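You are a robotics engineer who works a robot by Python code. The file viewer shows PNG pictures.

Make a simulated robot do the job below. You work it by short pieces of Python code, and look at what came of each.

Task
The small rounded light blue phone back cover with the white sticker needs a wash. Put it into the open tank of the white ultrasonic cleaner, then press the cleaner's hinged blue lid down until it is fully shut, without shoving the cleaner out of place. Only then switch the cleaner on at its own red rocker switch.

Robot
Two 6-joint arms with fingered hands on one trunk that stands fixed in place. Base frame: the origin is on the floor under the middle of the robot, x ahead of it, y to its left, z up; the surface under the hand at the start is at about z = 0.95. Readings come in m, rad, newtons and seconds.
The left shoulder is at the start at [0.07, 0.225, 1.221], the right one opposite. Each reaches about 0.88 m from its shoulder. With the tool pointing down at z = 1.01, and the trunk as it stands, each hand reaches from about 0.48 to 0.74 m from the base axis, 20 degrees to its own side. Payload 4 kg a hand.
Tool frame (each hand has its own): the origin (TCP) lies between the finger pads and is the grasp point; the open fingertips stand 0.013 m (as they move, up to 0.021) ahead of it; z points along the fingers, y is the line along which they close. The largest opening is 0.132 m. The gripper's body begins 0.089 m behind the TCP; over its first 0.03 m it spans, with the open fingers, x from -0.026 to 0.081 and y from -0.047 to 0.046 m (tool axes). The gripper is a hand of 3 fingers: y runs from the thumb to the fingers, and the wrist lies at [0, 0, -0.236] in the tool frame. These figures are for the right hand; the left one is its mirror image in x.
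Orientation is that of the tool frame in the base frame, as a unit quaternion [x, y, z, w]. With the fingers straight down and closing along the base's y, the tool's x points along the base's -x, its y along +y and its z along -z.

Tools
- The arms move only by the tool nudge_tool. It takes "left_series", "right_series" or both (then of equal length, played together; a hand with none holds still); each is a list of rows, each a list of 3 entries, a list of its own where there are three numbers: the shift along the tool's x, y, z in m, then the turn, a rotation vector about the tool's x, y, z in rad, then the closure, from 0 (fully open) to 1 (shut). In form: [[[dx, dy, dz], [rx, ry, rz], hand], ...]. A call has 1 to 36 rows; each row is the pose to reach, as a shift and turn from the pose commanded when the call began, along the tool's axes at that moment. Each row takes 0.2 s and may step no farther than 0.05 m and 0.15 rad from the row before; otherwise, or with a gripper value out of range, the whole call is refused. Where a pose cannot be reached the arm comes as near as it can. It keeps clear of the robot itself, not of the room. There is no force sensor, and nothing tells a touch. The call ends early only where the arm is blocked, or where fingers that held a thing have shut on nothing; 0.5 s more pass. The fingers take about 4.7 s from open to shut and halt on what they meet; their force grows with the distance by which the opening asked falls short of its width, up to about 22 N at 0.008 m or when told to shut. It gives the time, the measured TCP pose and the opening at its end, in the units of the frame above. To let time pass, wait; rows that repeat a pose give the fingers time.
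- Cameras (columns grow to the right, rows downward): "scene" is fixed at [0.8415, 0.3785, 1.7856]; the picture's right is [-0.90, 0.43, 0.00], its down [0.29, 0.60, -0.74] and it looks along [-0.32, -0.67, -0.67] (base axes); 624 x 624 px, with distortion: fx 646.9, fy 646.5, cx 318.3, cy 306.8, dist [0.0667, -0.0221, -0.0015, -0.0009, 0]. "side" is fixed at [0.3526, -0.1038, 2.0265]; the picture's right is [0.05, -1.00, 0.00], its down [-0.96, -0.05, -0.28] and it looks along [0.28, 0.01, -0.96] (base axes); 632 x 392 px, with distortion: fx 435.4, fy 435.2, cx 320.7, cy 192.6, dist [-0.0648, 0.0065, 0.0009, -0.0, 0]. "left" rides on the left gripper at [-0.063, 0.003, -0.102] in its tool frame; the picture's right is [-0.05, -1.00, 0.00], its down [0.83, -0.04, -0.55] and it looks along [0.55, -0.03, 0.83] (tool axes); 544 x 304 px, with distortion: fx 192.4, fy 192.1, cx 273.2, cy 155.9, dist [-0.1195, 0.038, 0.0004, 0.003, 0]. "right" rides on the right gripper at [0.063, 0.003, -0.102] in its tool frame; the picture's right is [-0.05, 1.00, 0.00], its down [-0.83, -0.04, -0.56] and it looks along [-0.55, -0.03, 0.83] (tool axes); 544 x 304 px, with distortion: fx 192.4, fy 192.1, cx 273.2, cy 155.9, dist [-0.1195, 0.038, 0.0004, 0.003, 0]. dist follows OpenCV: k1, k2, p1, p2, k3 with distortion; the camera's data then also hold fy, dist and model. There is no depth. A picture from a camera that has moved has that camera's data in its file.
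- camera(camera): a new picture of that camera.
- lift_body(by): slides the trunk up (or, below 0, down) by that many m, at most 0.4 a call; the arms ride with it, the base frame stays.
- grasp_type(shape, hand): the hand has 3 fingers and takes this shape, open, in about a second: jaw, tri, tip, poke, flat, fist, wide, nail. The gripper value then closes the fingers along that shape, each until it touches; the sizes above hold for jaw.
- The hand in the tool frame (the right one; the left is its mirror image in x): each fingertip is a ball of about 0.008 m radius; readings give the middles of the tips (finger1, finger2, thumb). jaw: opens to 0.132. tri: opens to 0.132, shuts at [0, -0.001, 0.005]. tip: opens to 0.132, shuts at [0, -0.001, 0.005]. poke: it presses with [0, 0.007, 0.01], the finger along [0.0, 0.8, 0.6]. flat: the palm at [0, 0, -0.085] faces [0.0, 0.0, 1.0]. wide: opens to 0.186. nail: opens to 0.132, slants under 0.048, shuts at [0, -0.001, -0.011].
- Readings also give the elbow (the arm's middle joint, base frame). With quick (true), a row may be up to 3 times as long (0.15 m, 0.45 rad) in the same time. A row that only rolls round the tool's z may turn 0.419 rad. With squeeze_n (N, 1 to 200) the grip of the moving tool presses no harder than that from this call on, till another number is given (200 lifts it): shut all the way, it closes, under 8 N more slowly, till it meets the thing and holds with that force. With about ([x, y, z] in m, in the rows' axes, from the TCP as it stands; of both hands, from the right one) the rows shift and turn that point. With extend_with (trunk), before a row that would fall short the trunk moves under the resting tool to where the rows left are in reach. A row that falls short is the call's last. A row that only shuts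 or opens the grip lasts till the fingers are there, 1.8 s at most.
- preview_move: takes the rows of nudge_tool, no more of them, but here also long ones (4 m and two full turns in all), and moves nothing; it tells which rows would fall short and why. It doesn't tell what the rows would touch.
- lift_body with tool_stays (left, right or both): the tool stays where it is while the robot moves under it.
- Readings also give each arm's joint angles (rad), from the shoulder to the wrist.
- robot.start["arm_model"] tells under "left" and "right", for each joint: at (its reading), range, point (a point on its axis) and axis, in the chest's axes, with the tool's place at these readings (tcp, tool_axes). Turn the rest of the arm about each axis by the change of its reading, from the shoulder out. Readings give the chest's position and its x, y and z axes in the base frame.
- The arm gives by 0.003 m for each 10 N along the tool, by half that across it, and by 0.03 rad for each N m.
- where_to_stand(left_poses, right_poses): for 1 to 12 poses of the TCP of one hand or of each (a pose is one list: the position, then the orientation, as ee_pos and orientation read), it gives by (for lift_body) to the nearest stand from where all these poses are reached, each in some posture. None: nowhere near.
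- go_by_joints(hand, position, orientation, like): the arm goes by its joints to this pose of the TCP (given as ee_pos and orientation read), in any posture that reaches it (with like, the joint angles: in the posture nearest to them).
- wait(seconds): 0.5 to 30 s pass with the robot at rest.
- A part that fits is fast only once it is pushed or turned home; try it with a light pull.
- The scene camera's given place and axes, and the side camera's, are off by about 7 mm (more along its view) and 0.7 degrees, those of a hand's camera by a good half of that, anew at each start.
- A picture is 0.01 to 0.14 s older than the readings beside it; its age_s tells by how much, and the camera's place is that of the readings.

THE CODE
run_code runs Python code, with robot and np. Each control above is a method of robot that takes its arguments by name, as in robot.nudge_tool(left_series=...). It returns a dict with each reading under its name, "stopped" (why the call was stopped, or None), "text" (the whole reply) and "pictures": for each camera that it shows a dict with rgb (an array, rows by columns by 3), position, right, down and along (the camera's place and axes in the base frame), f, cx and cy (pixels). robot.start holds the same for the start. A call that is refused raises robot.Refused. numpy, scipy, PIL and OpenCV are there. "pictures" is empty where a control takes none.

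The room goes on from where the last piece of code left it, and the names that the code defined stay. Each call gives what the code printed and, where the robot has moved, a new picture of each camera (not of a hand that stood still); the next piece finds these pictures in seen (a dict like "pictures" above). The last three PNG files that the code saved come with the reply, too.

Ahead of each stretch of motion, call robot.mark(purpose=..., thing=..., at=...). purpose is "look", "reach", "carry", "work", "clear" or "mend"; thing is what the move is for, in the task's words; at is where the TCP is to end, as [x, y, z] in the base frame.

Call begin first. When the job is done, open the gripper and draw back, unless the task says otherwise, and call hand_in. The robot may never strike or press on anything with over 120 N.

Request:
begin()

```text
The code runs in /workdir/runs/start0.
time_s: 0.0
left_ee_pos: [0.5482, 0.2247, 1.2923]
left_orientation: [0.0, 1.0, 0.0, -0.001]
left_finger_gap: 0.1319
left_shape: jaw
left_fingertips: [[-0.0117, 0.0737, 0.0051], [0.0124, 0.0732, 0.0043], [0.0004, -0.0749, 0.0039]]
left_joint angles: [2.819, 0.0, 0.0, 1.274, 0.0, -1.527, 1.571]
left_elbow: [0.2026, 0.226, 1.5185]
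right_ee_pos: [0.4422, -0.4678, 1.3652]
right_orientation: [-0.004, 1.0, -0.002, -0.029]
right_finger_gap: 0.1316
right_shape: jaw
right_fingertips: [[0.0115, 0.0742, 0.0046], [-0.011, 0.0742, 0.005], [0.001, -0.0752, 0.0035]]
right_joint angles: [3.0, 0.51, 0.0, 1.086, -0.539, -1.89, -1.819]
right_elbow: [0.1424, -0.3798, 1.4942]
trunk travel left (down, up): [-0.754, 0.086]
chest position: [0.0236, -0.0006, 1.2213]
chest axes: [[0.9998, 0.0003, -0.019], [-0.0003, 1.0, 0.0], [0.019, 0.0, 0.9998]]
at 0 s; pictures: scene, right, left, side
```

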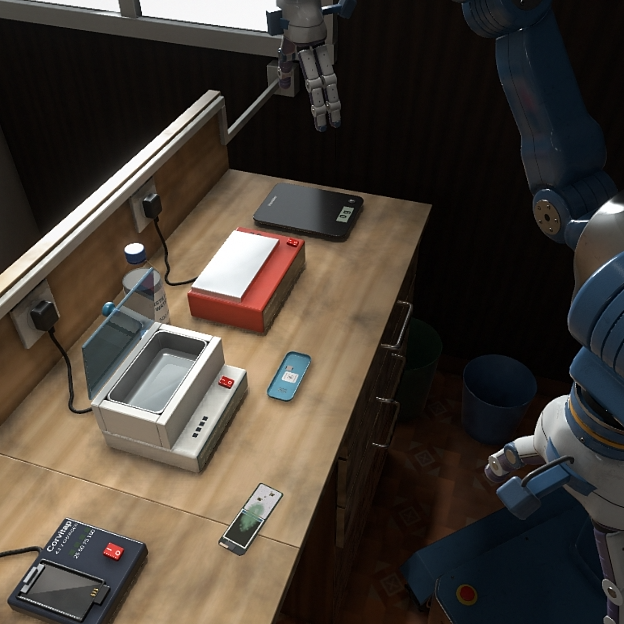

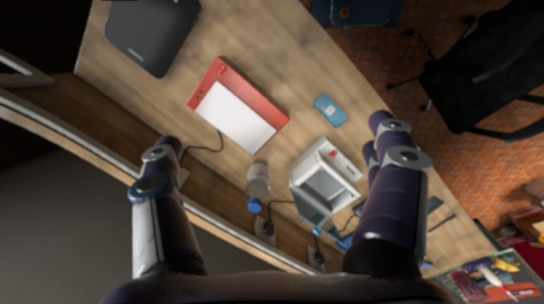

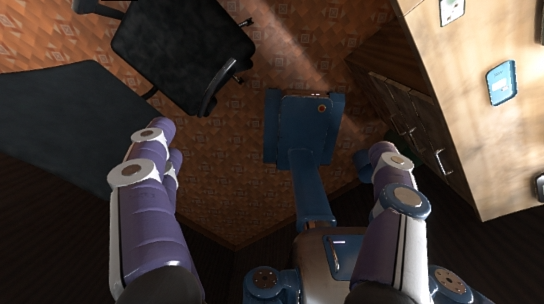

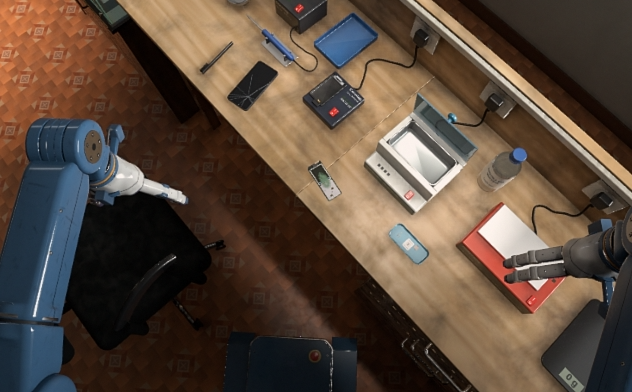

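```python
import cv2, json
from PIL import Image
st=robot.start
print(st.keys())
P=st['pictures']
for k,v in P.items():
    print(k,{a:(b if a!='rgb' else b.shape) for a,b in v.items()})
print(st['arm_model'])
def crop(img,x0,y0,x1,y1,s,name):
    c=img[y0:y1,x0:x1]
    c=cv2.resize(c,None,fx=s,fy=s,interpolation=cv2.INTER_CUBIC)
    Image.fromarray(c).save(name)
crop(P['scene']['rgb'],60,230,330,490,4,'a.png')
crop(P['side']['rgb'],340,70,540,280,5,'b.png')
crop(P['right']['rgb'],240,70,400,260,5,'c.png')
```

```text
dict_keys(['stopped', 'text', 'time_s', 'left_ee_pos', 'left_orientation', 'left_finger_gap', 'left_shape', 'left_fingertips', 'left_joint angles', 'left_elbow', 'right_ee_pos', 'right_orientation', 'right_finger_gap', 'right_shape', 'right_fingertips', 'right_joint angles', 'right_elbow', 'trunk travel left (down, up)', 'chest position', 'chest axes', 'pictures', 'arm_model'])
scene {'position': array([0.8415, 0.3785, 1.7856]), 'right': array([-0.9008,  0.4342,  0.    ]), 'down': array([ 0.2911,  0.6038, -0.7421]), 'along': array([-0.3223, -0.6685, -0.6703]), 'f': 646.9, 'cx': 318.3, 'cy': 306.8, 'fy': 646.5, 'dist': array([ 0.0667, -0.0221, -0.0015, -0.0009,  0.    ]), 'model': 'radial', 'age_s': 0.027, 'rgb': (624, 624, 3)}
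right {'position': array([ 0.3851, -0.463 ,  1.4701]), 'right': array([ 0.0456,  0.9989, -0.0055]), 'down': array([ 0.8618, -0.0365,  0.506 ]), 'along': array([ 0.5052, -0.0278, -0.8626]), 'f': 192.4, 'cx': 273.2, 'cy': 155.9, 'fy': 192.1, 'dist': array([-0.1195,  0.038 ,  0.0004,  0.003 ,  0.    ]), 'model': 'radial', 'age_s': 0.017, 'rgb': (304, 544, 3)}
left {'position': array([0.6095, 0.2286, 1.3949]), 'right': array([ 0.0524, -0.9986, -0.0013]), 'down': array([-0.8301, -0.0443,  0.5558]), 'along': array([-0.5552, -0.0281, -0.8313]), 'f': 192.4, 'cx': 273.2, 'cy': 155.9, 'fy': 192.1, 'dist': array([-0.1195,  0.038 ,  0.0004,  0.003 ,  0.    ]), 'model': 'radial', 'age_s': 0.015, 'rgb': (304, 544, 3)}
side {'position': array([ 0.3526, -0.1038,  2.0265]), 'right': array([ 0.0478, -0.9989,  0.    ]), 'down': array([-0.9593, -0.0459, -0.2788]), 'along': array([ 0.2784,  0.0133, -0.9604]), 'f': 435.4, 'cx': 320.7, 'cy': 192.6, 'fy': 435.2, 'dist': array([-0.0648,  0.0065,  0.0009, -0.    ,  0.    ]), 'model': 'radial', 'age_s': 0.044, 'rgb': (392, 632, 3)}
{'left': {'at': [2.81906, 0.0, 0.0, 1.27496, 0.0, -1.52664, 1.5708], 'range': [[-1.15192, 2.96706], [-0.40143, 2.56563], [0.0, 0.0], [0.03491, 2.51327], [-2.86234, 2.86234], [-2.00713, 2.00713], [-3.00197, 3.00197]], 'point': [[0.0467, 0.155, 0.0013], [0.0467, 0.225, 0.0013], [0.0756, 0.225, 0.0937], [0.1717, 0.2251, 0.3002], [0.2735, 0.2251, 0.3294], [0.4894, 0.2251, 0.3278], [0.4914, 0.2251, 0.2729]], 'axis': [[0.0, -1.0, 0.0], [-0.9543, 0.0, 0.2988], [0.0, 0.0, 0.0], [0.0, 1.0, -0.0001], [-1.0, 0.0, 0.0075], [0.0, -1.0, 0.0], [-0.0366, 0.0, 0.9993]], 'slides': [False, False, False, False, False, False, False], 'tcp': [0.498, 0.2251, 0.0916], 'tool_axes': [[-0.9993, 0.0, -0.0366], [0.0, 1.0, 0.0], [0.0366, 0.0, -0.9993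]]}, 'right': {'at': [3.00092, 0.50876, 0.0, 1.08594, -0.53966, -1.89002, -1.81951], 'range': [[-1.15192, 2.96706], [-0.40143, 2.56563], [0.0, 0.0], [0.03491, 2.51327], [-2.86234, 2.86234], [-2.00713, 2.00713], [-3.00197, 3.00197]], 'point': [[0.0467, -0.155, 0.0013], [0.0467, -0.225, 0.0014], [0.057, -0.2721, 0.0852], [0.1107, -0.3821, 0.2773], [0.1939, -0.4181, 0.3322], [0.3941, -0.4671, 0.3962], [0.393, -0.4673, 0.3412]], 'axis': [[0.0, -1.0, 0.0], [0.9926, 0.0, -0.1214], [0.0, 0.0, 0.0], [0.0591, 0.8734, 0.4835], [0.9276, -0.227, 0.2966], [-0.2402, -0.9707, 0.0084], [-0.0195, -0.0038, -0.9998]], 'slides': [False, False, False, False, False, False, False], 'tcp': [0.3895, -0.468, 0.1599], 'tool_axes': [[-0.9998, -0.006, 0.0195], [-0.006, 1.0, -0.0037], [-0.0195, -0.0038, -0.9998]]}}
at 0 s; pictures: a.png, b.png, c.png
```

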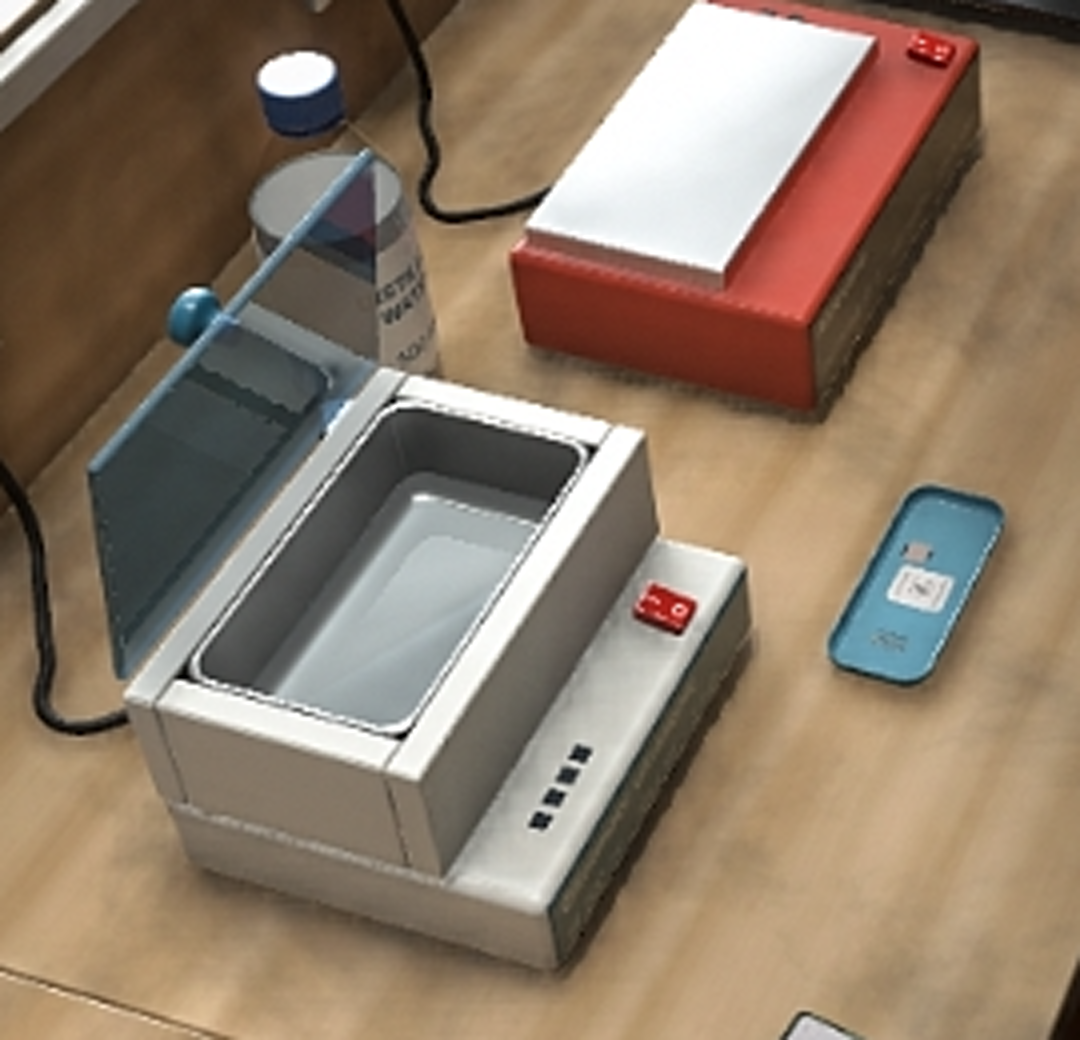

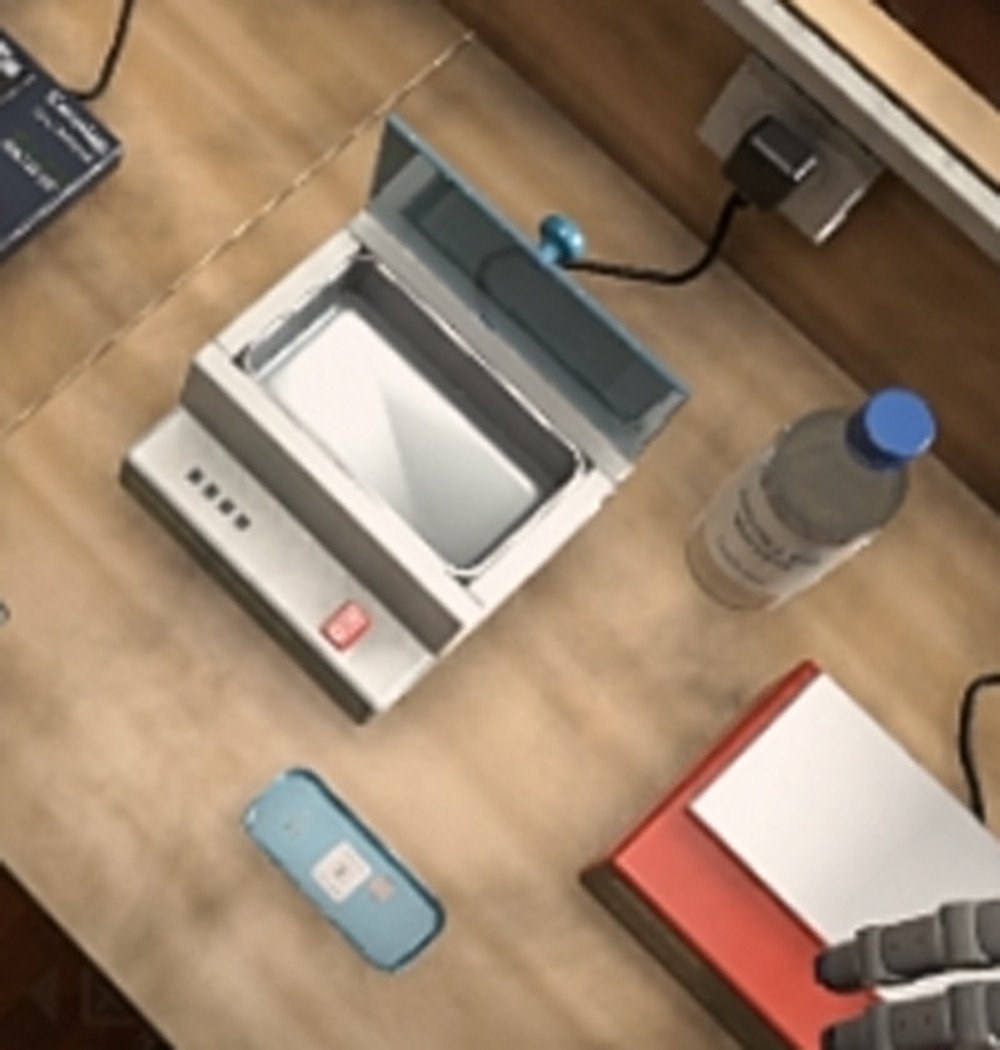

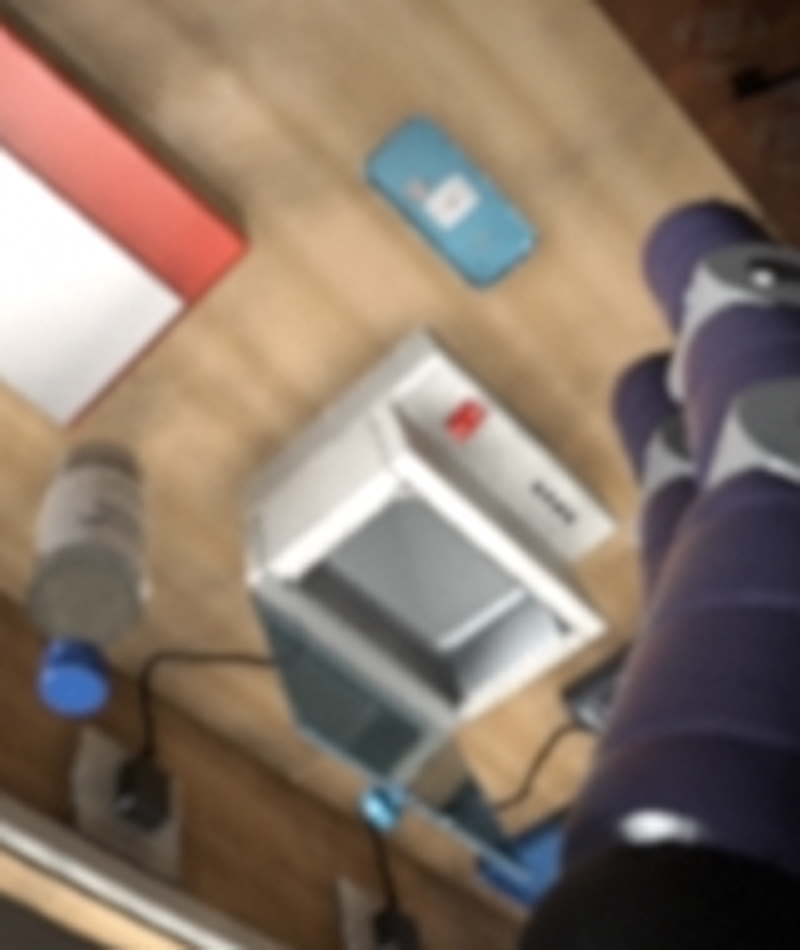

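```python
from scipy.spatial.transform import Rotation as Rot
from scipy.optimize import least_squares
np.set_printoptions(precision=4,suppress=True,linewidth=160)
def Kof(c): return np.array([[c['f'],0,c['cx']],[0,c['fy'],c['cy']],[0,0,1.]])
def Rof(c): return np.array([c['right'],c['down'],c['along']])
def ray(c,uv):
    p=cv2.undistortPointsIter(np.array([[uv]],float),Kof(c),np.array(c['dist'],float),None,None,(cv2.TERM_CRITERIA_COUNT|cv2.TERM_CRITERIA_EPS,100,1e-10))[0,0]
    d=Rof(c).T@np.array([p[0],p[1],1.]); return np.array(c['position']),d/np.linalg.norm(d)
def proj(c,X):
    X=np.atleast_2d(np.array(X,float)); Xc=(X-c['position'])@Rof(c).T
    p,_=cv2.projectPoints(Xc,np.zeros(3),np.zeros(3),Kof(c),np.array(c['dist'],float)); return p[:,0]
def onz(c,uv,z):
    o,d=ray(c,uv); return o+d*(z-o[2])/d[2]
def tri(obs):
    A=np.zeros((3,3));b=np.zeros(3)
    for c,uv in obs:
        o,d=ray(c,uv);M=np.eye(3)-np.outer(d,d);A+=M;b+=M@o
    X=np.linalg.solve(A,b)
    return X,[np.round(proj(c,X)[0]-uv,1) for c,uv in obs]
def avg(cam,n=8):
    ims=[];
    for i in range(n):
        r=robot.camera(camera=cam); c=r['pictures'][cam]; ims.append(c['rgb'].astype(float))
    c=dict(c); c['rgb']=np.clip(np.mean(ims,0)+.5,0,255).astype(np.uint8); c['sd']=np.std(ims,0).mean(); return c
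C0={k:avg(k,4) for k in ['scene','side','right','left']}
print({k:v['sd'] for k,v in C0.items()})
def un(p,x0,y0,s): return np.array([(p[0]+.5)/s-.5+x0,(p[1]+.5)/s-.5+y0])
A=lambda *p:(C0['scene'],un(p,60,230,4)); B=lambda *p:(C0['side'],un(p,340,70,5)); Cc=lambda *p:(C0['right'],un(p,240,70,5))
pts={'sticker':[A(920,588),B(341,871),Cc(451,202)],
'switch':[A(666,606),B(346,625),Cc(465,420)],
'knob':[A(192,314),B(562,237),Cc(381,808)],
'lidL':[A(92,468),B(392,117)],
'lidR':[A(369,152),B(690,394)],
'topFL':[A(419,779),B(197,355),Cc(604,628)],
'topFR':[A(642,432),B(467,625),Cc(400,455)],
'baseFL':[A(548,905),B(128,457),Cc(615,527)],
'baseFR':[A(745,562),B(377,708)],
'cap':[A(298,76),B(899,424),Cc(73,685)],
}
for k,o in pts.items():
    print(k,*tri(o[:2]), *(tri(o) if len(o)>2 else []))
```

```text
{'scene': np.float64(0.6010046574673126), 'side': np.float64(0.6014093630259513), 'right': np.float64(3.945138543774118), 'left': np.float64(1.8648349925209242)}
sticker [ 0.5513 -0.3209  0.9345] [array([4.5, 1.5]), array([ 2.1, -2.4])] [ 0.5514 -0.3164  0.9413] [array([5.4, 0.7]), array([ 0.9, -3. ]), array([-1. ,  0.2])]
switch [ 0.6661 -0.3137  0.9867] [array([4.6, 1.7]), array([ 2. , -2.4])] [ 0.6653 -0.3098  0.992 ] [array([5.5, 1. ]), array([ 0.8, -2.8]), array([-0.9,  0.2])]
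knob [ 0.8065 -0.3818  1.1455] [array([5.6, 2.5]), array([ 2.1, -3.2])] [ 0.8049 -0.3772  1.1493] [array([6.9, 2.2]), array([ 0.6, -3.4]), array([-1.2,  0.5])]
lidL [ 0.8538 -0.3024  1.1602] [array([5.6, 2.4]), array([ 1.9, -3. ])]
lidR [ 0.727  -0.4304  1.1588] [array([4.8, 2.2]), array([ 2.1, -3. ])]
topFL [ 0.7844 -0.2304  1.0388] [array([4.3, 1.6]), array([ 1.6, -2.1])] [ 0.7825 -0.2262  1.0447] [array([5.8, 0.7]), array([ 0.2, -2.5]), array([-1.1,  0.3])]
topFR [ 0.6539 -0.3615  1.0381] [array([4.7, 1.8]), array([ 2.1, -2.7])] [ 0.6539 -0.3579  1.043 ] [array([5.2, 1.1]), array([ 1.1, -3.3]), array([-0.7, -0.2])]
baseFL [ 0.7528 -0.2035  0.9773] [array([4.5, 1.6]), array([ 1.7, -2.1])] [ 0.752  -0.2004  0.9833] [array([5.2, 0.6]), array([ 0.7, -2.7]), array([-0.7, -0.2])]
baseFR [ 0.6263 -0.3306  0.9775] [array([4.4, 1.6]), array([ 2. , -2.4])]
cap [ 0.7335 -0.5395  1.1226] [array([4.7, 2.3]), array([ 2.2, -3.1])] [ 0.7322 -0.5326  1.127 ] [array([6. , 2.2]), array([ 0.1, -3.4]), array([-1.8,  0.8])]
at 0 s; pictures: none, as the robot has not moved
```

```python
def tips(r,h):
    R=Rot.from_quat(r[h+'_orientation']);return R.apply(np.array(r[h+'_fingertips']))+np.array(r[h+'_ee_pos'])
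def view(c,x0,y0,x1,y1,s,name=None,pts=None,lines=None,gamma=1.0,grid=0):
    im=c['rgb'][y0:y1,x0:x1]
    im=(255*(im/255.)**gamma).astype(np.uint8)
    im=cv2.resize(im,None,fx=s,fy=s,interpolation=cv2.INTER_CUBIC).copy()
    f=lambda p:tuple(int(round(v*16)) for v in ((p-np.array([x0,y0])+.5)*s-.5))
    if pts is not None:
        for p in proj(c,pts): cv2.circle(im,f(p),40,(0,255,0),-1,cv2.LINE_AA,4)
    for L in (lines or []):
        q=proj(c,L)
        for a,b in zip(q[:-1],q[1:]): cv2.line(im,f(a),f(b),(0,255,0),1,cv2.LINE_AA,4)
    if name: Image.fromarray(im).save(name)
    return im
TR=tips(st,'right');TL=tips(st,'left')
print(proj(C0['scene'],TR),proj(C0['scene'],TL),proj(C0['side'],TR),proj(C0['side'],TL))
view(C0['scene'],255,20,365,140,8,'a.png',TR,gamma=.6)
view(C0['side'],490,225,610,305,8,'b.png',TR,gamma=.7)
view(C0['side'],110,155,210,225,9,'c.png',TL,gamma=.8)
```

```text
[[343.0197 117.848 ]
 [329.0487 122.1864]
 [292.9139  79.3798]] [[621.0335 637.726 ]
 [645.7925 621.9247]
 [503.7364 469.757 ]] [[512.2924 274.144 ]
 [510.7686 259.6446]
 [605.5094 269.9216]] [[103.6046 186.5036]
 [101.1742 199.2513]
 [183.0186 196.5281]]
at 0 s; pictures: a.png, b.png, c.png
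```

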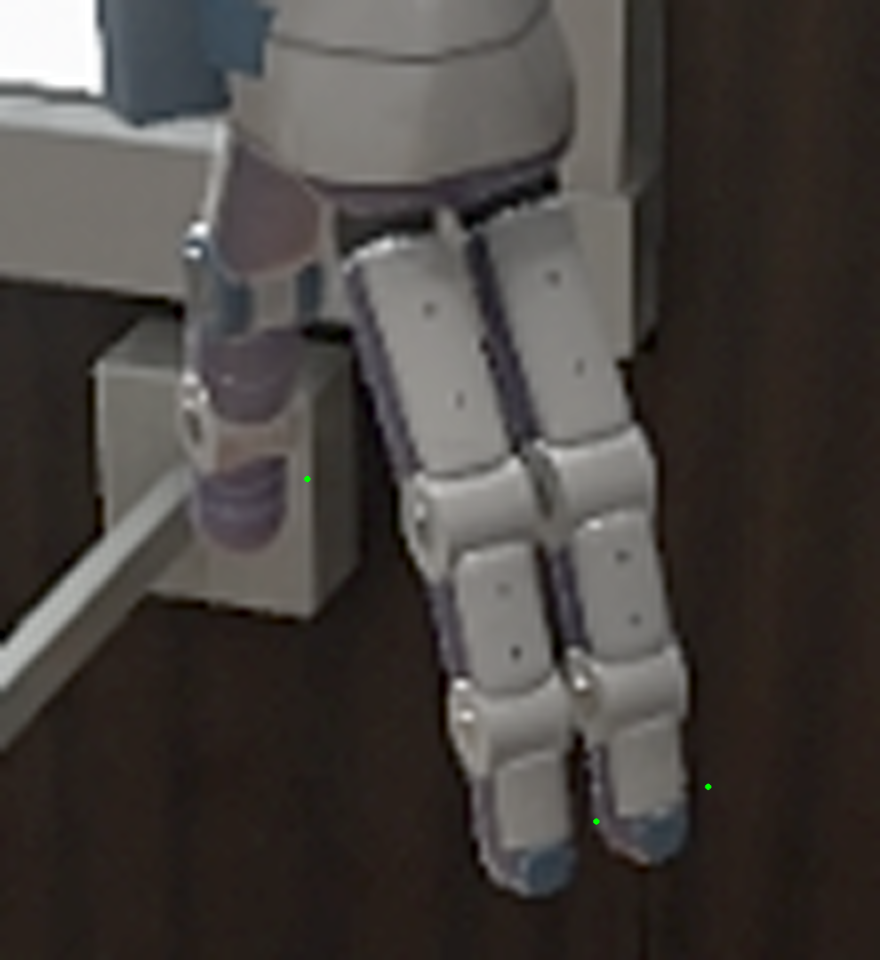

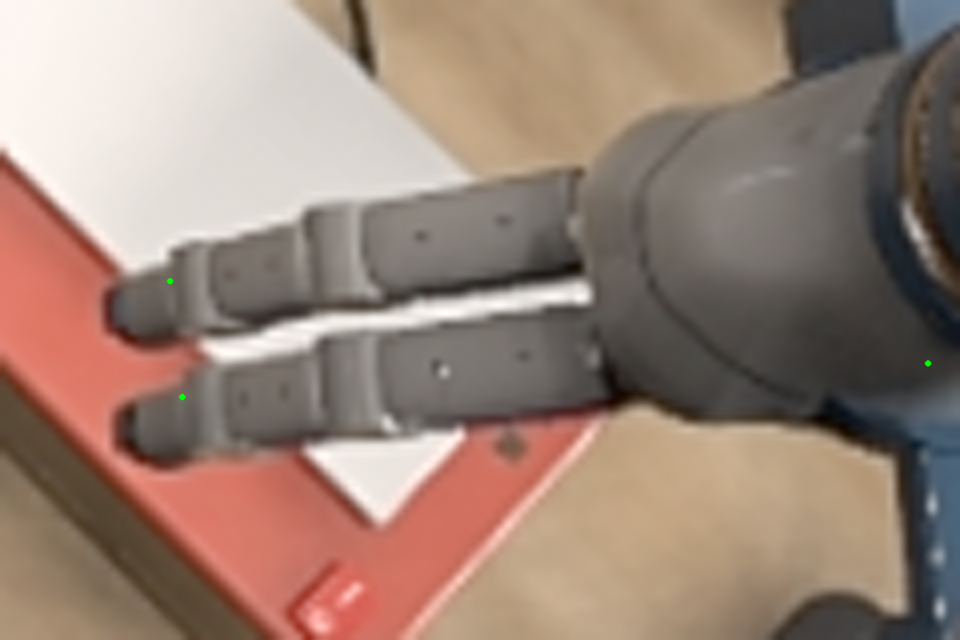

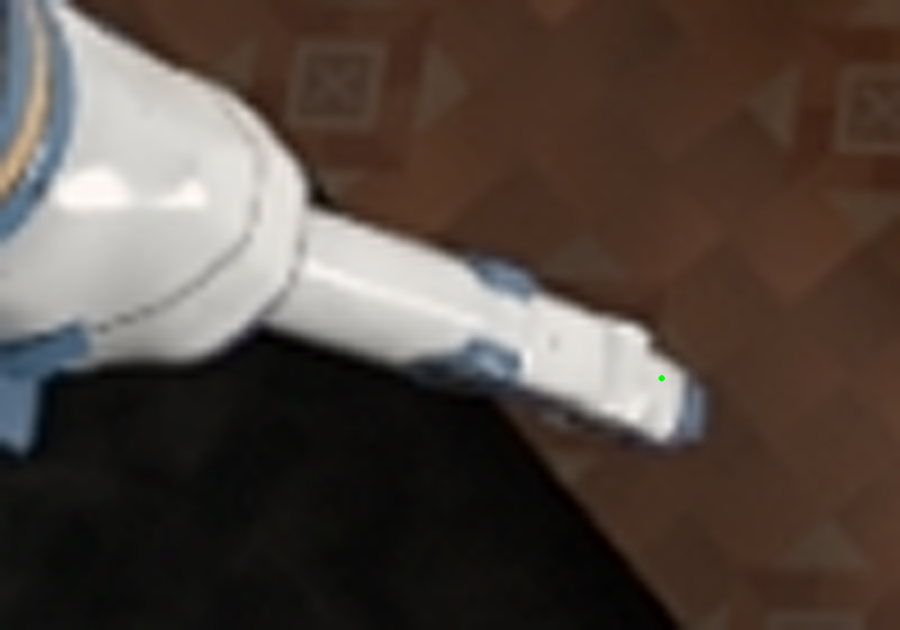

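```python
view(C0['scene'],470,420,570,510,9,'a.png',TL,gamma=.7)
view(C0['left'],400,0,544,130,7,'b.png')
view(C0['right'],100,0,460,304,3,'c.png',TR,gamma=.8)
```

```text
at 0 s; pictures: a.png, b.png, c.png
```

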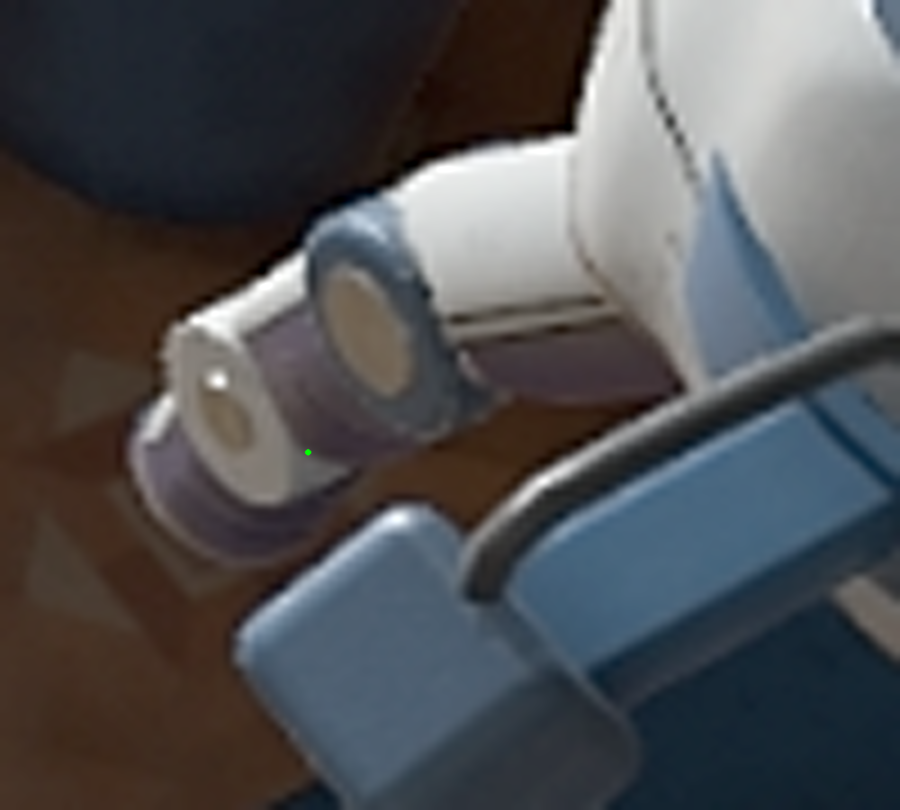

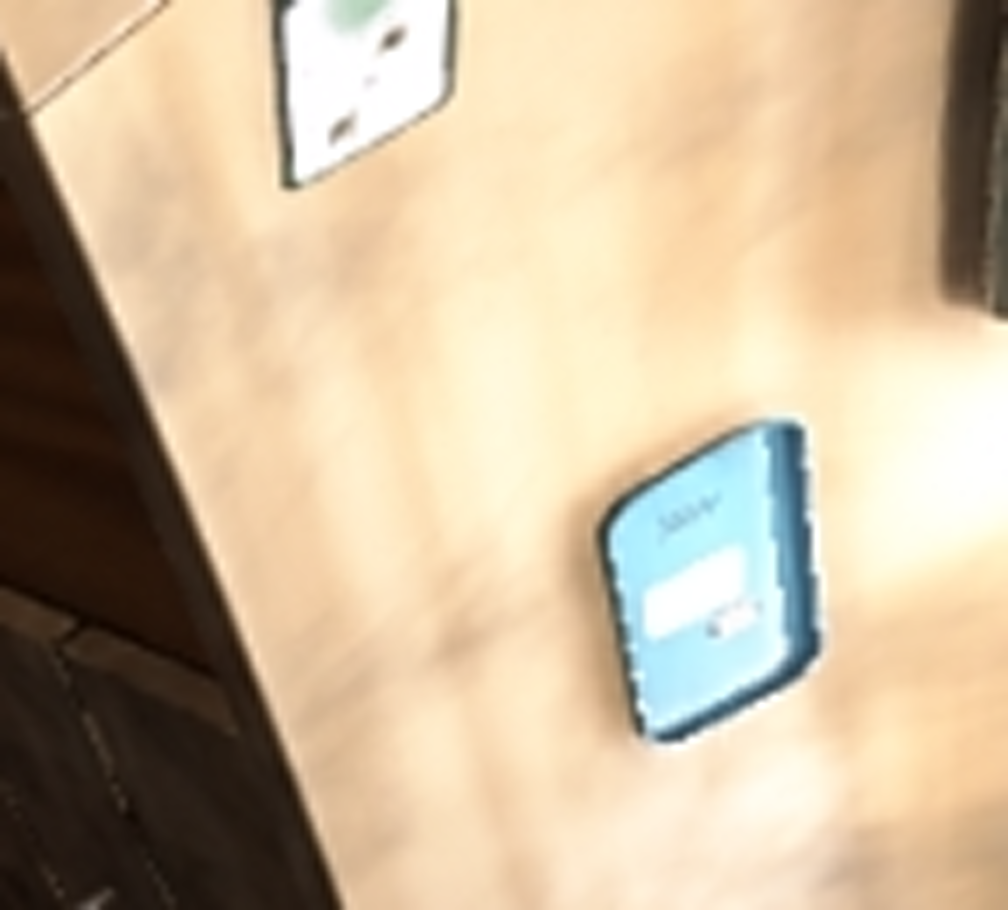

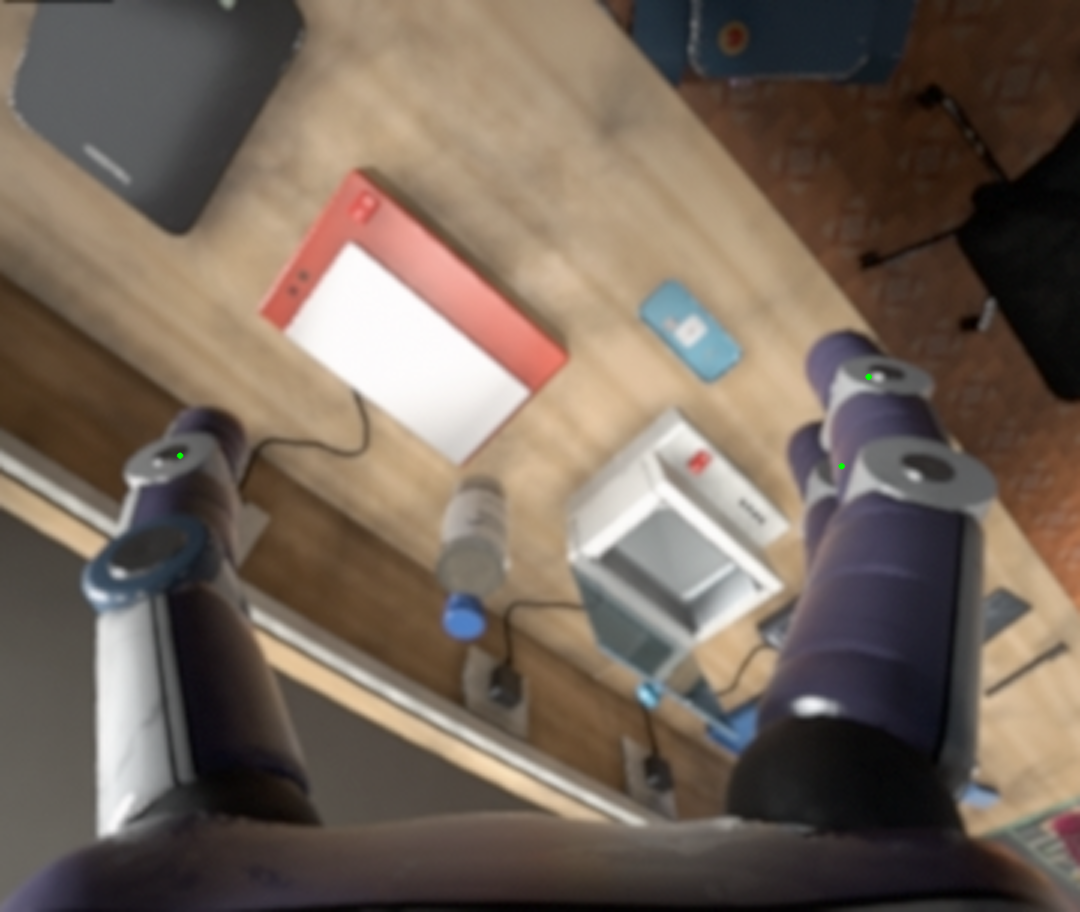

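```python
view(C0['scene'],205,340,320,412,10,'d.png')
view(C0['side'],380,180,440,270,12,'e.png')
view(C0['scene'],70,255,240,475,5,'f.png',gamma=.8)
```

```text
at 0 s; pictures: d.png, e.png, f.png
```

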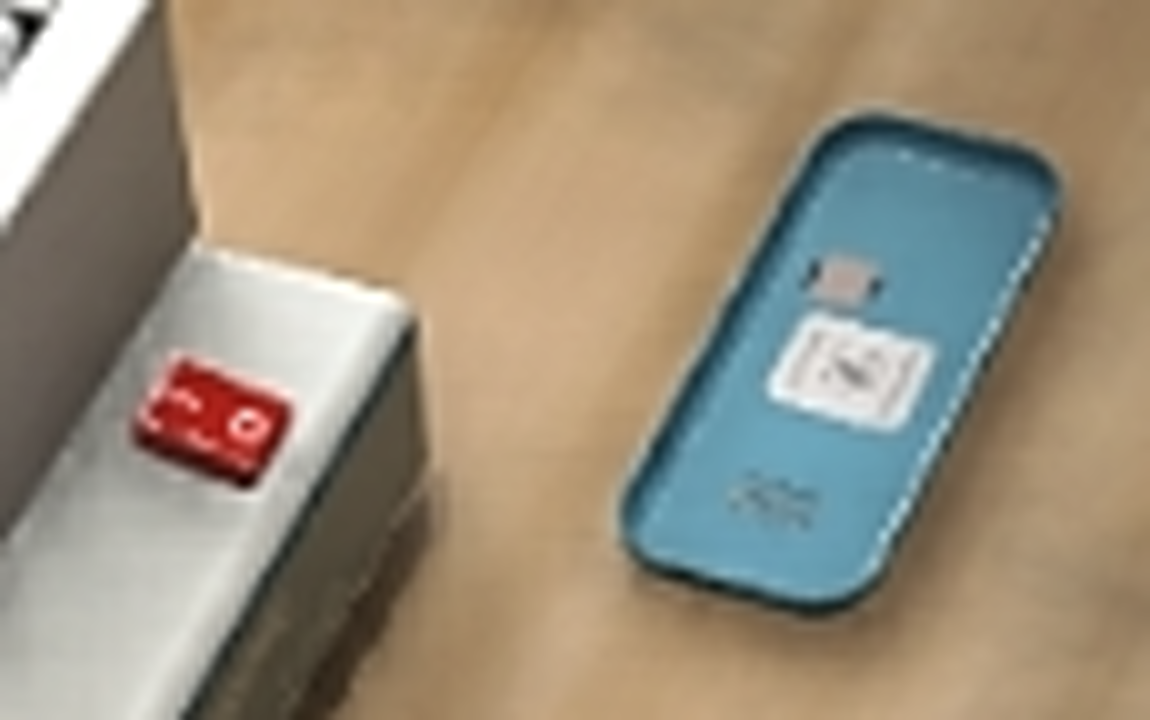

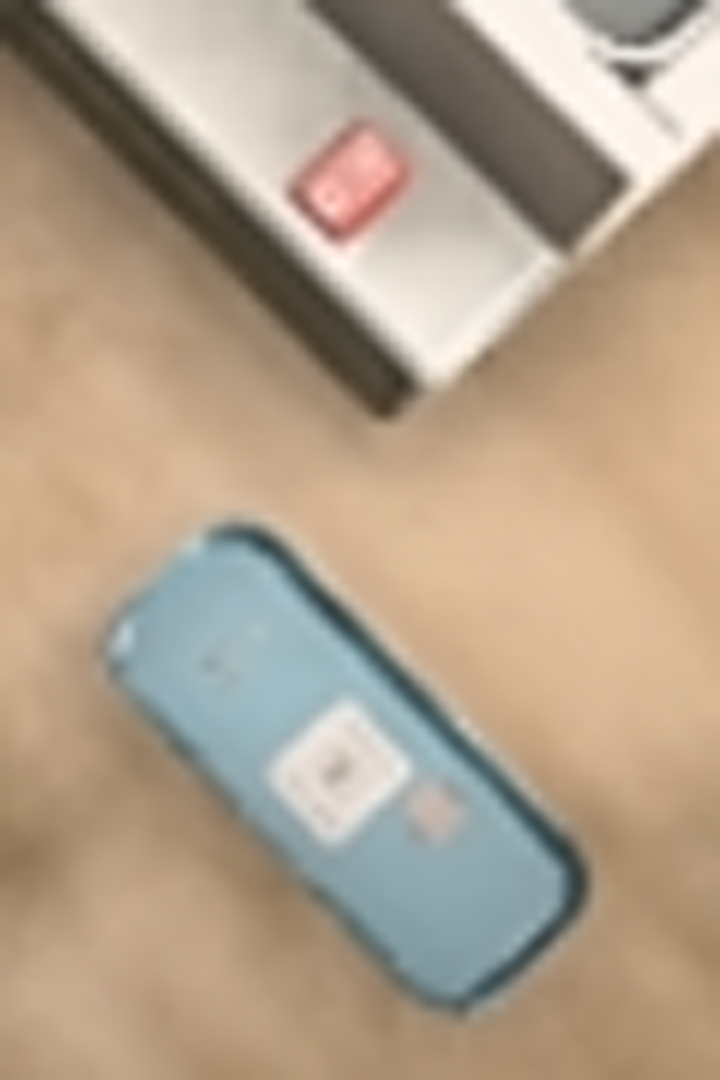

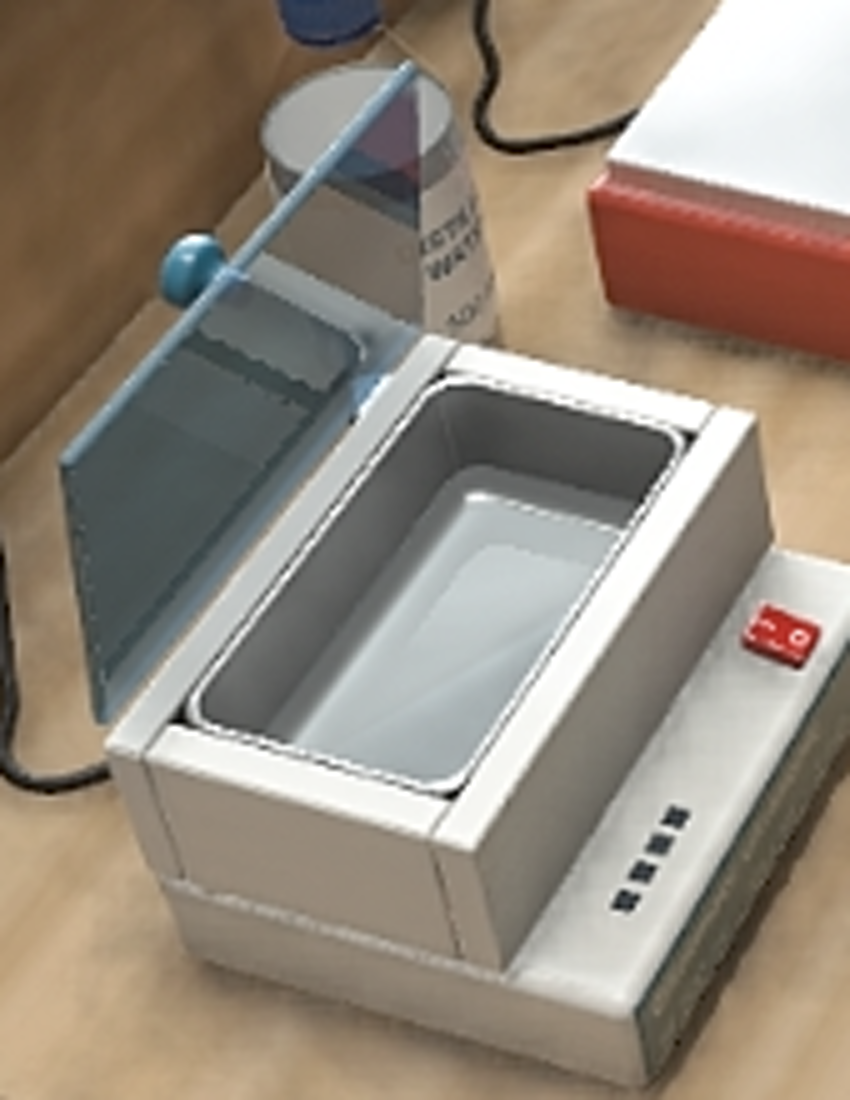

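```python
view(C0['scene'],0,440,320,624,4,'a.png')
view(C0['side'],280,60,380,210,7,'b.png')
im1=view(C0['side'],445,190,575,320,5); im2=view(C0['scene'],180,215,310,345,5)
Image.fromarray(np.hstack([im1,im2])).save('c.png')
```

```text
at 0 s; pictures: a.png, b.png, c.png
```

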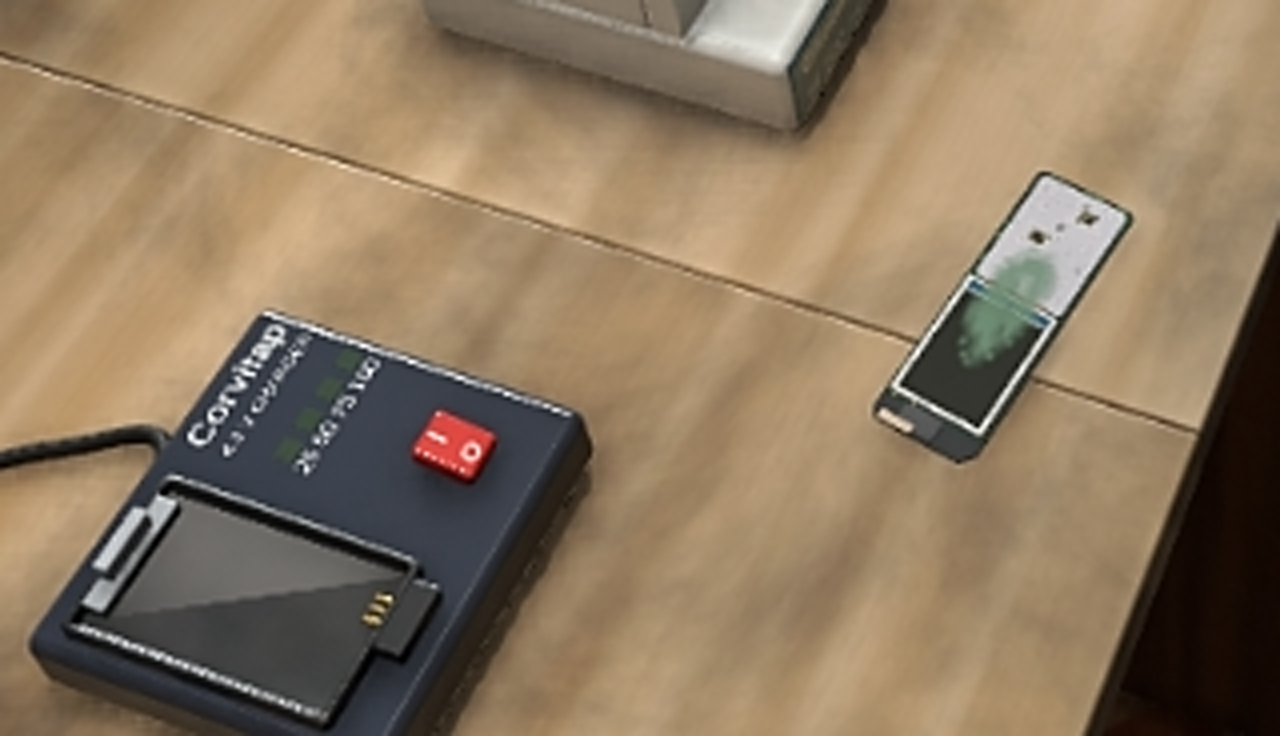

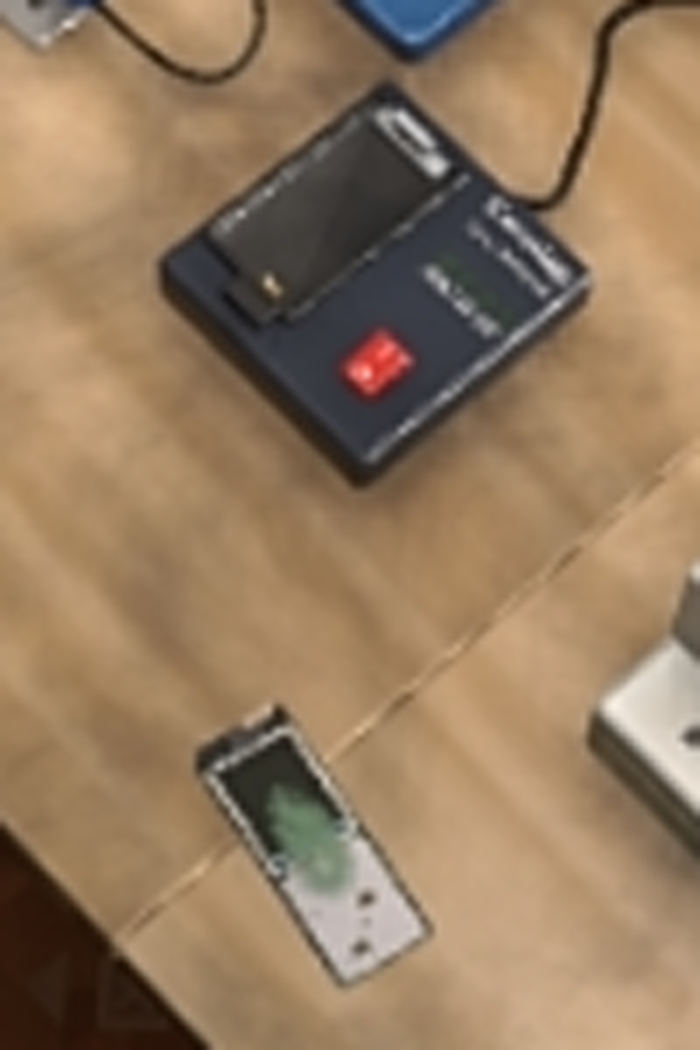

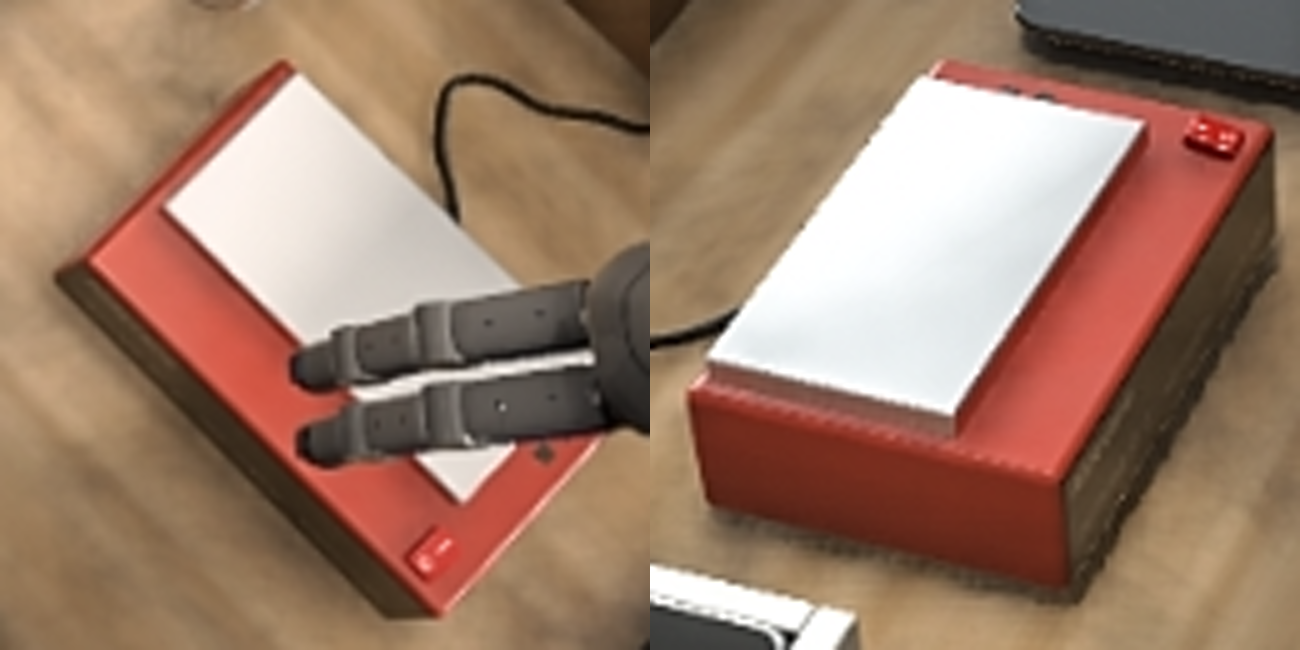

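```python
for k in C0: C0[k]['name']=k
def mk(c,x0,y0,s): return lambda *p:(c,un(p,x0,y0,s))
S,D,RH,LH=C0['scene'],C0['side'],C0['right'],C0['left']
A2=mk(S,0,440,4);B2=mk(D,280,60,7);B3=mk(D,445,190,5);A3=lambda x,y:mk(S,180,215,5)(x-650,y)
L1=mk(LH,400,0,7);R1=mk(RH,100,0,3);A4=mk(S,205,340,10);B4=mk(D,380,180,12);A5=mk(S,70,255,5)
feat={'sticker':[A4(850,371),B4(340,772),Cc(451,202),L1(694,593)],
'pink':[A4(843,281),B4(433,812),Cc(416,189),L1(734,617)],
'switch':[A4(216,415),B4(351,180),Cc(465,420)],
'knob':pts['knob'],'lidL':pts['lidL'],'lidR':pts['lidR'],'topFL':pts['topFL'],'topFR':pts['topFR'][:2],'cap':pts['cap'],
'baseFL':pts['baseFL'][:2],'baseFR':pts['baseFR'],
'led1':[A(540,821),B(195,475)],'led4':[A(581,754),B(242,521)],
'chip1':[A2(1087,217),B2(361,946),L1(342,129)],'chip2':[A2(1038,237),B2(366,898),L1(392,39)],
'seam':[A2(1196,433),B2(118,940),L1(27,112)],
'chsw':[A2(455,443),B2(378,362)],'gold':[A2(377,610),B2(271,285)],
'w1':[A3(953,415),B3(163,208),R1(531,395)],'w2':[A3(707,360),B3(299,73),R1(458,464)],'w3':[A3(1146,121),B3(462,503),R1(352,241)],
'w4':[A3(920,76),R1(284,331)],
'rsw':[A3(1214,134),B3(434,552),R1(364,207)],
}
A6=mk(S,255,20,8);B5=mk(D,490,225,8)
known=[(A6(640,817),TR[0],.8),(A6(527,850),TR[1],.8),(A6(240,508),TR[2],.8),(B5(153,425),TR[0],.8),(B5(143,307),TR[1],.8),
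(mk(D,110,155,9)(662,400),TL[2],.8),(mk(S,470,420,9)(222,478),TL[2],1.5)]
names=['scene','side','right','left']
def corr(c,p):
    c2=dict(c);R=Rof(c);R2=Rot.from_rotvec(p[3:]).as_matrix()@R
    c2['position']=np.array(c['position'])+R.T@p[:3];c2['right'],c2['down'],c2['along']=R2;return c2
def BA(feat,known,extra=None):
    keys=list(feat);X0=np.array([tri(feat[k])[0] for k in keys])
    def res(v):
        cp={n:v[6*i:6*i+6] for i,n in enumerate(names)};X=v[24:].reshape(-1,3);r=[]
        for k,x in zip(keys,X):
            for c,uv in feat[k]: r+=list((proj(corr(c,cp[c['name']]),x)[0]-uv)/.4)
        for (c,uv),x,s in known: r+=list((proj(corr(c,cp[c['name']]),x)[0]-uv)/s)
        for n in names:
            f=1 if n in('scene','side') else .55
            r+=list(cp[n][:3]/(np.array([.005,.005,.008])*f))+list(cp[n][3:]/(np.radians(.5)*f))
        if extra: r+=list(extra(dict(zip(keys,X))))
        return np.array(r)
    s=least_squares(res,np.r_[np.zeros(24),X0.ravel()],loss='soft_l1',f_scale=2,x_scale=.01)
    cov=np.linalg.inv(s.jac.T@s.jac);sd=np.sqrt(np.diag(cov))
    cp={n:s.x[6*i:6*i+6] for i,n in enumerate(names)};X=dict(zip(keys,s.x[24:].reshape(-1,3)))
    for n in names: print(n,cp[n][:3]*1000,np.degrees(cp[n][3:]))
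    for i,k in enumerate(keys): print(k,X[k],np.round(sd[24+3*i:27+3*i]*1000,1),[tuple(np.round(proj(corr(c,cp[c['name']]),X[k])[0]-uv,1).tolist()) for c,uv in feat[k]])
    print([np.round(proj(corr(c,cp[c['name']]),x)[0]-uv,1).tolist() for (c,uv),x,_ in known])
    return cp,X
CP,X=BA(feat,known)
def cc(c,n=None): return corr(c,CP[n or c['name']])
```

```text
scene [ 4.6393 -0.6279  0.7956] [-0.2611 -0.4211 -0.1123]
side [ 3.6541 -4.2492 -5.7288] [-0.0602  0.1029  0.1648]
right [ -1.652    1.2631 -12.4346] [0.0953 0.1629 0.0743]
left [-1.2415 -0.1037 -5.3307] [ 0.0007 -0.0207 -0.1627]
sticker [ 0.5476 -0.316   0.9502] [1.6 1.7 2.5] [(0.1, 0.1), (0.1, -0.0), (-0.0, 0.1), (0.1, 0.1)]
pink [ 0.5401 -0.3361  0.9496] [1.7 1.8 2.5] [(0.0, 0.2), (0.3, 0.0), (0.1, 0.3), (0.0, 0.2)]
switch [ 0.661  -0.3091  1.0021] [1.5 1.7 2.4] [(-0.1, 0.1), (0.2, 0.2), (0.2, 0.0)]
knob [ 0.7999 -0.3762  1.1596] [1.3 1.7 2. ] [(0.2, 0.1), (0.2, -0.3), (0.0, -0.0)]
lidL [ 0.8469 -0.2979  1.1735] [1.3 1.6 2.1] [(0.1, 0.0), (0.1, -0.1)]
lidR [ 0.721  -0.424   1.1728] [1.1 1.7 1.9] [(-0.1, -0.0), (-0.1, 0.1)]
topFL [ 0.7779 -0.2254  1.0545] [1.5 1.6 2.3] [(-0.3, -0.2), (-0.6, 0.3), (-0.1, -0.1)]
topFR [ 0.6491 -0.3558  1.0534] [1.4 1.8 2.3] [(0.0, 0.0), (0.0, -0.0)]
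cap [ 0.7268 -0.5309  1.1382] [1.3 2.  2.1] [(0.1, 0.1), (-0.0, 0.1), (-0.1, 0.3)]
baseFL [ 0.7469 -0.1994  0.9933] [1.6 1.8 2.8] [(-0.1, -0.0), (-0.1, 0.2)]
baseFR [ 0.6216 -0.3251  0.9936] [1.5 1.9 2.6] [(-0.1, -0.0), (-0.1, 0.1)]
led1 [ 0.7382 -0.2336  0.9969] [1.6 1.8 2.7] [(0.0, 0.0), (0.0, -0.1)]
led4 [ 0.7146 -0.2574  0.9964] [1.6 1.8 2.7] [(-0.1, -0.0), (-0.1, 0.1)]
chip1 [ 0.6653 -0.1178  0.9527] [1.6 1.6 2.7] [(0.2, 0.1), (0.1, 0.0), (0.1, -0.1)]
chip2 [ 0.6844 -0.1185  0.9529] [1.6 1.6 2.7] [(-0.0, -0.2), (0.0, -0.2), (-0.2, -0.1)]
seam [ 0.6637 -0.0275  0.9495] [1.7 1.5 2.9] [(0.0, -0.0), (-0.0, 0.1), (0.0, -0.1)]
chsw [ 0.8864 -0.1133  0.9858] [1.9 1.9 3.3] [(-0.1, -0.0), (-0.1, 0.1)]
gold [ 0.9195 -0.0715  0.9831] [2.  1.9 3.5] [(0.1, 0.1), (0.2, -0.2)]
w1 [ 0.5743 -0.468   1.0228] [1.5 2.  2.4] [(-0.0, -0.1), (0.1, -0.6), (0.1, -0.7)]
w2 [ 0.6433 -0.5386  1.0204] [1.6 2.3 2.6] [(-0.1, -0.1), (-0.1, 0.1), (-0.0, -0.0)]
w3 [ 0.4406 -0.6015  1.0233] [1.7 2.7 2.9] [(0.0, -0.0), (-0.2, -0.1), (-0.2, -0.1)]
w4 [ 0.5094 -0.6734  1.0202] [1.7 3.3 3.1] [(0.2, 0.1), (-0.1, 0.2)]
rsw [ 0.4173 -0.5892  1.0177] [1.7 2.7 2.9] [(-0.3, -0.1), (-0.2, 0.3), (0.0, 0.0)]
[[0.1, -0.3], [0.2, -0.1], [0.2, -0.1], [0.3, -0.4], [0.2, -0.1], [-0.3, -0.1], [-0.1, 0.5]]
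at 0 s; pictures: none, as the robot has not moved
```

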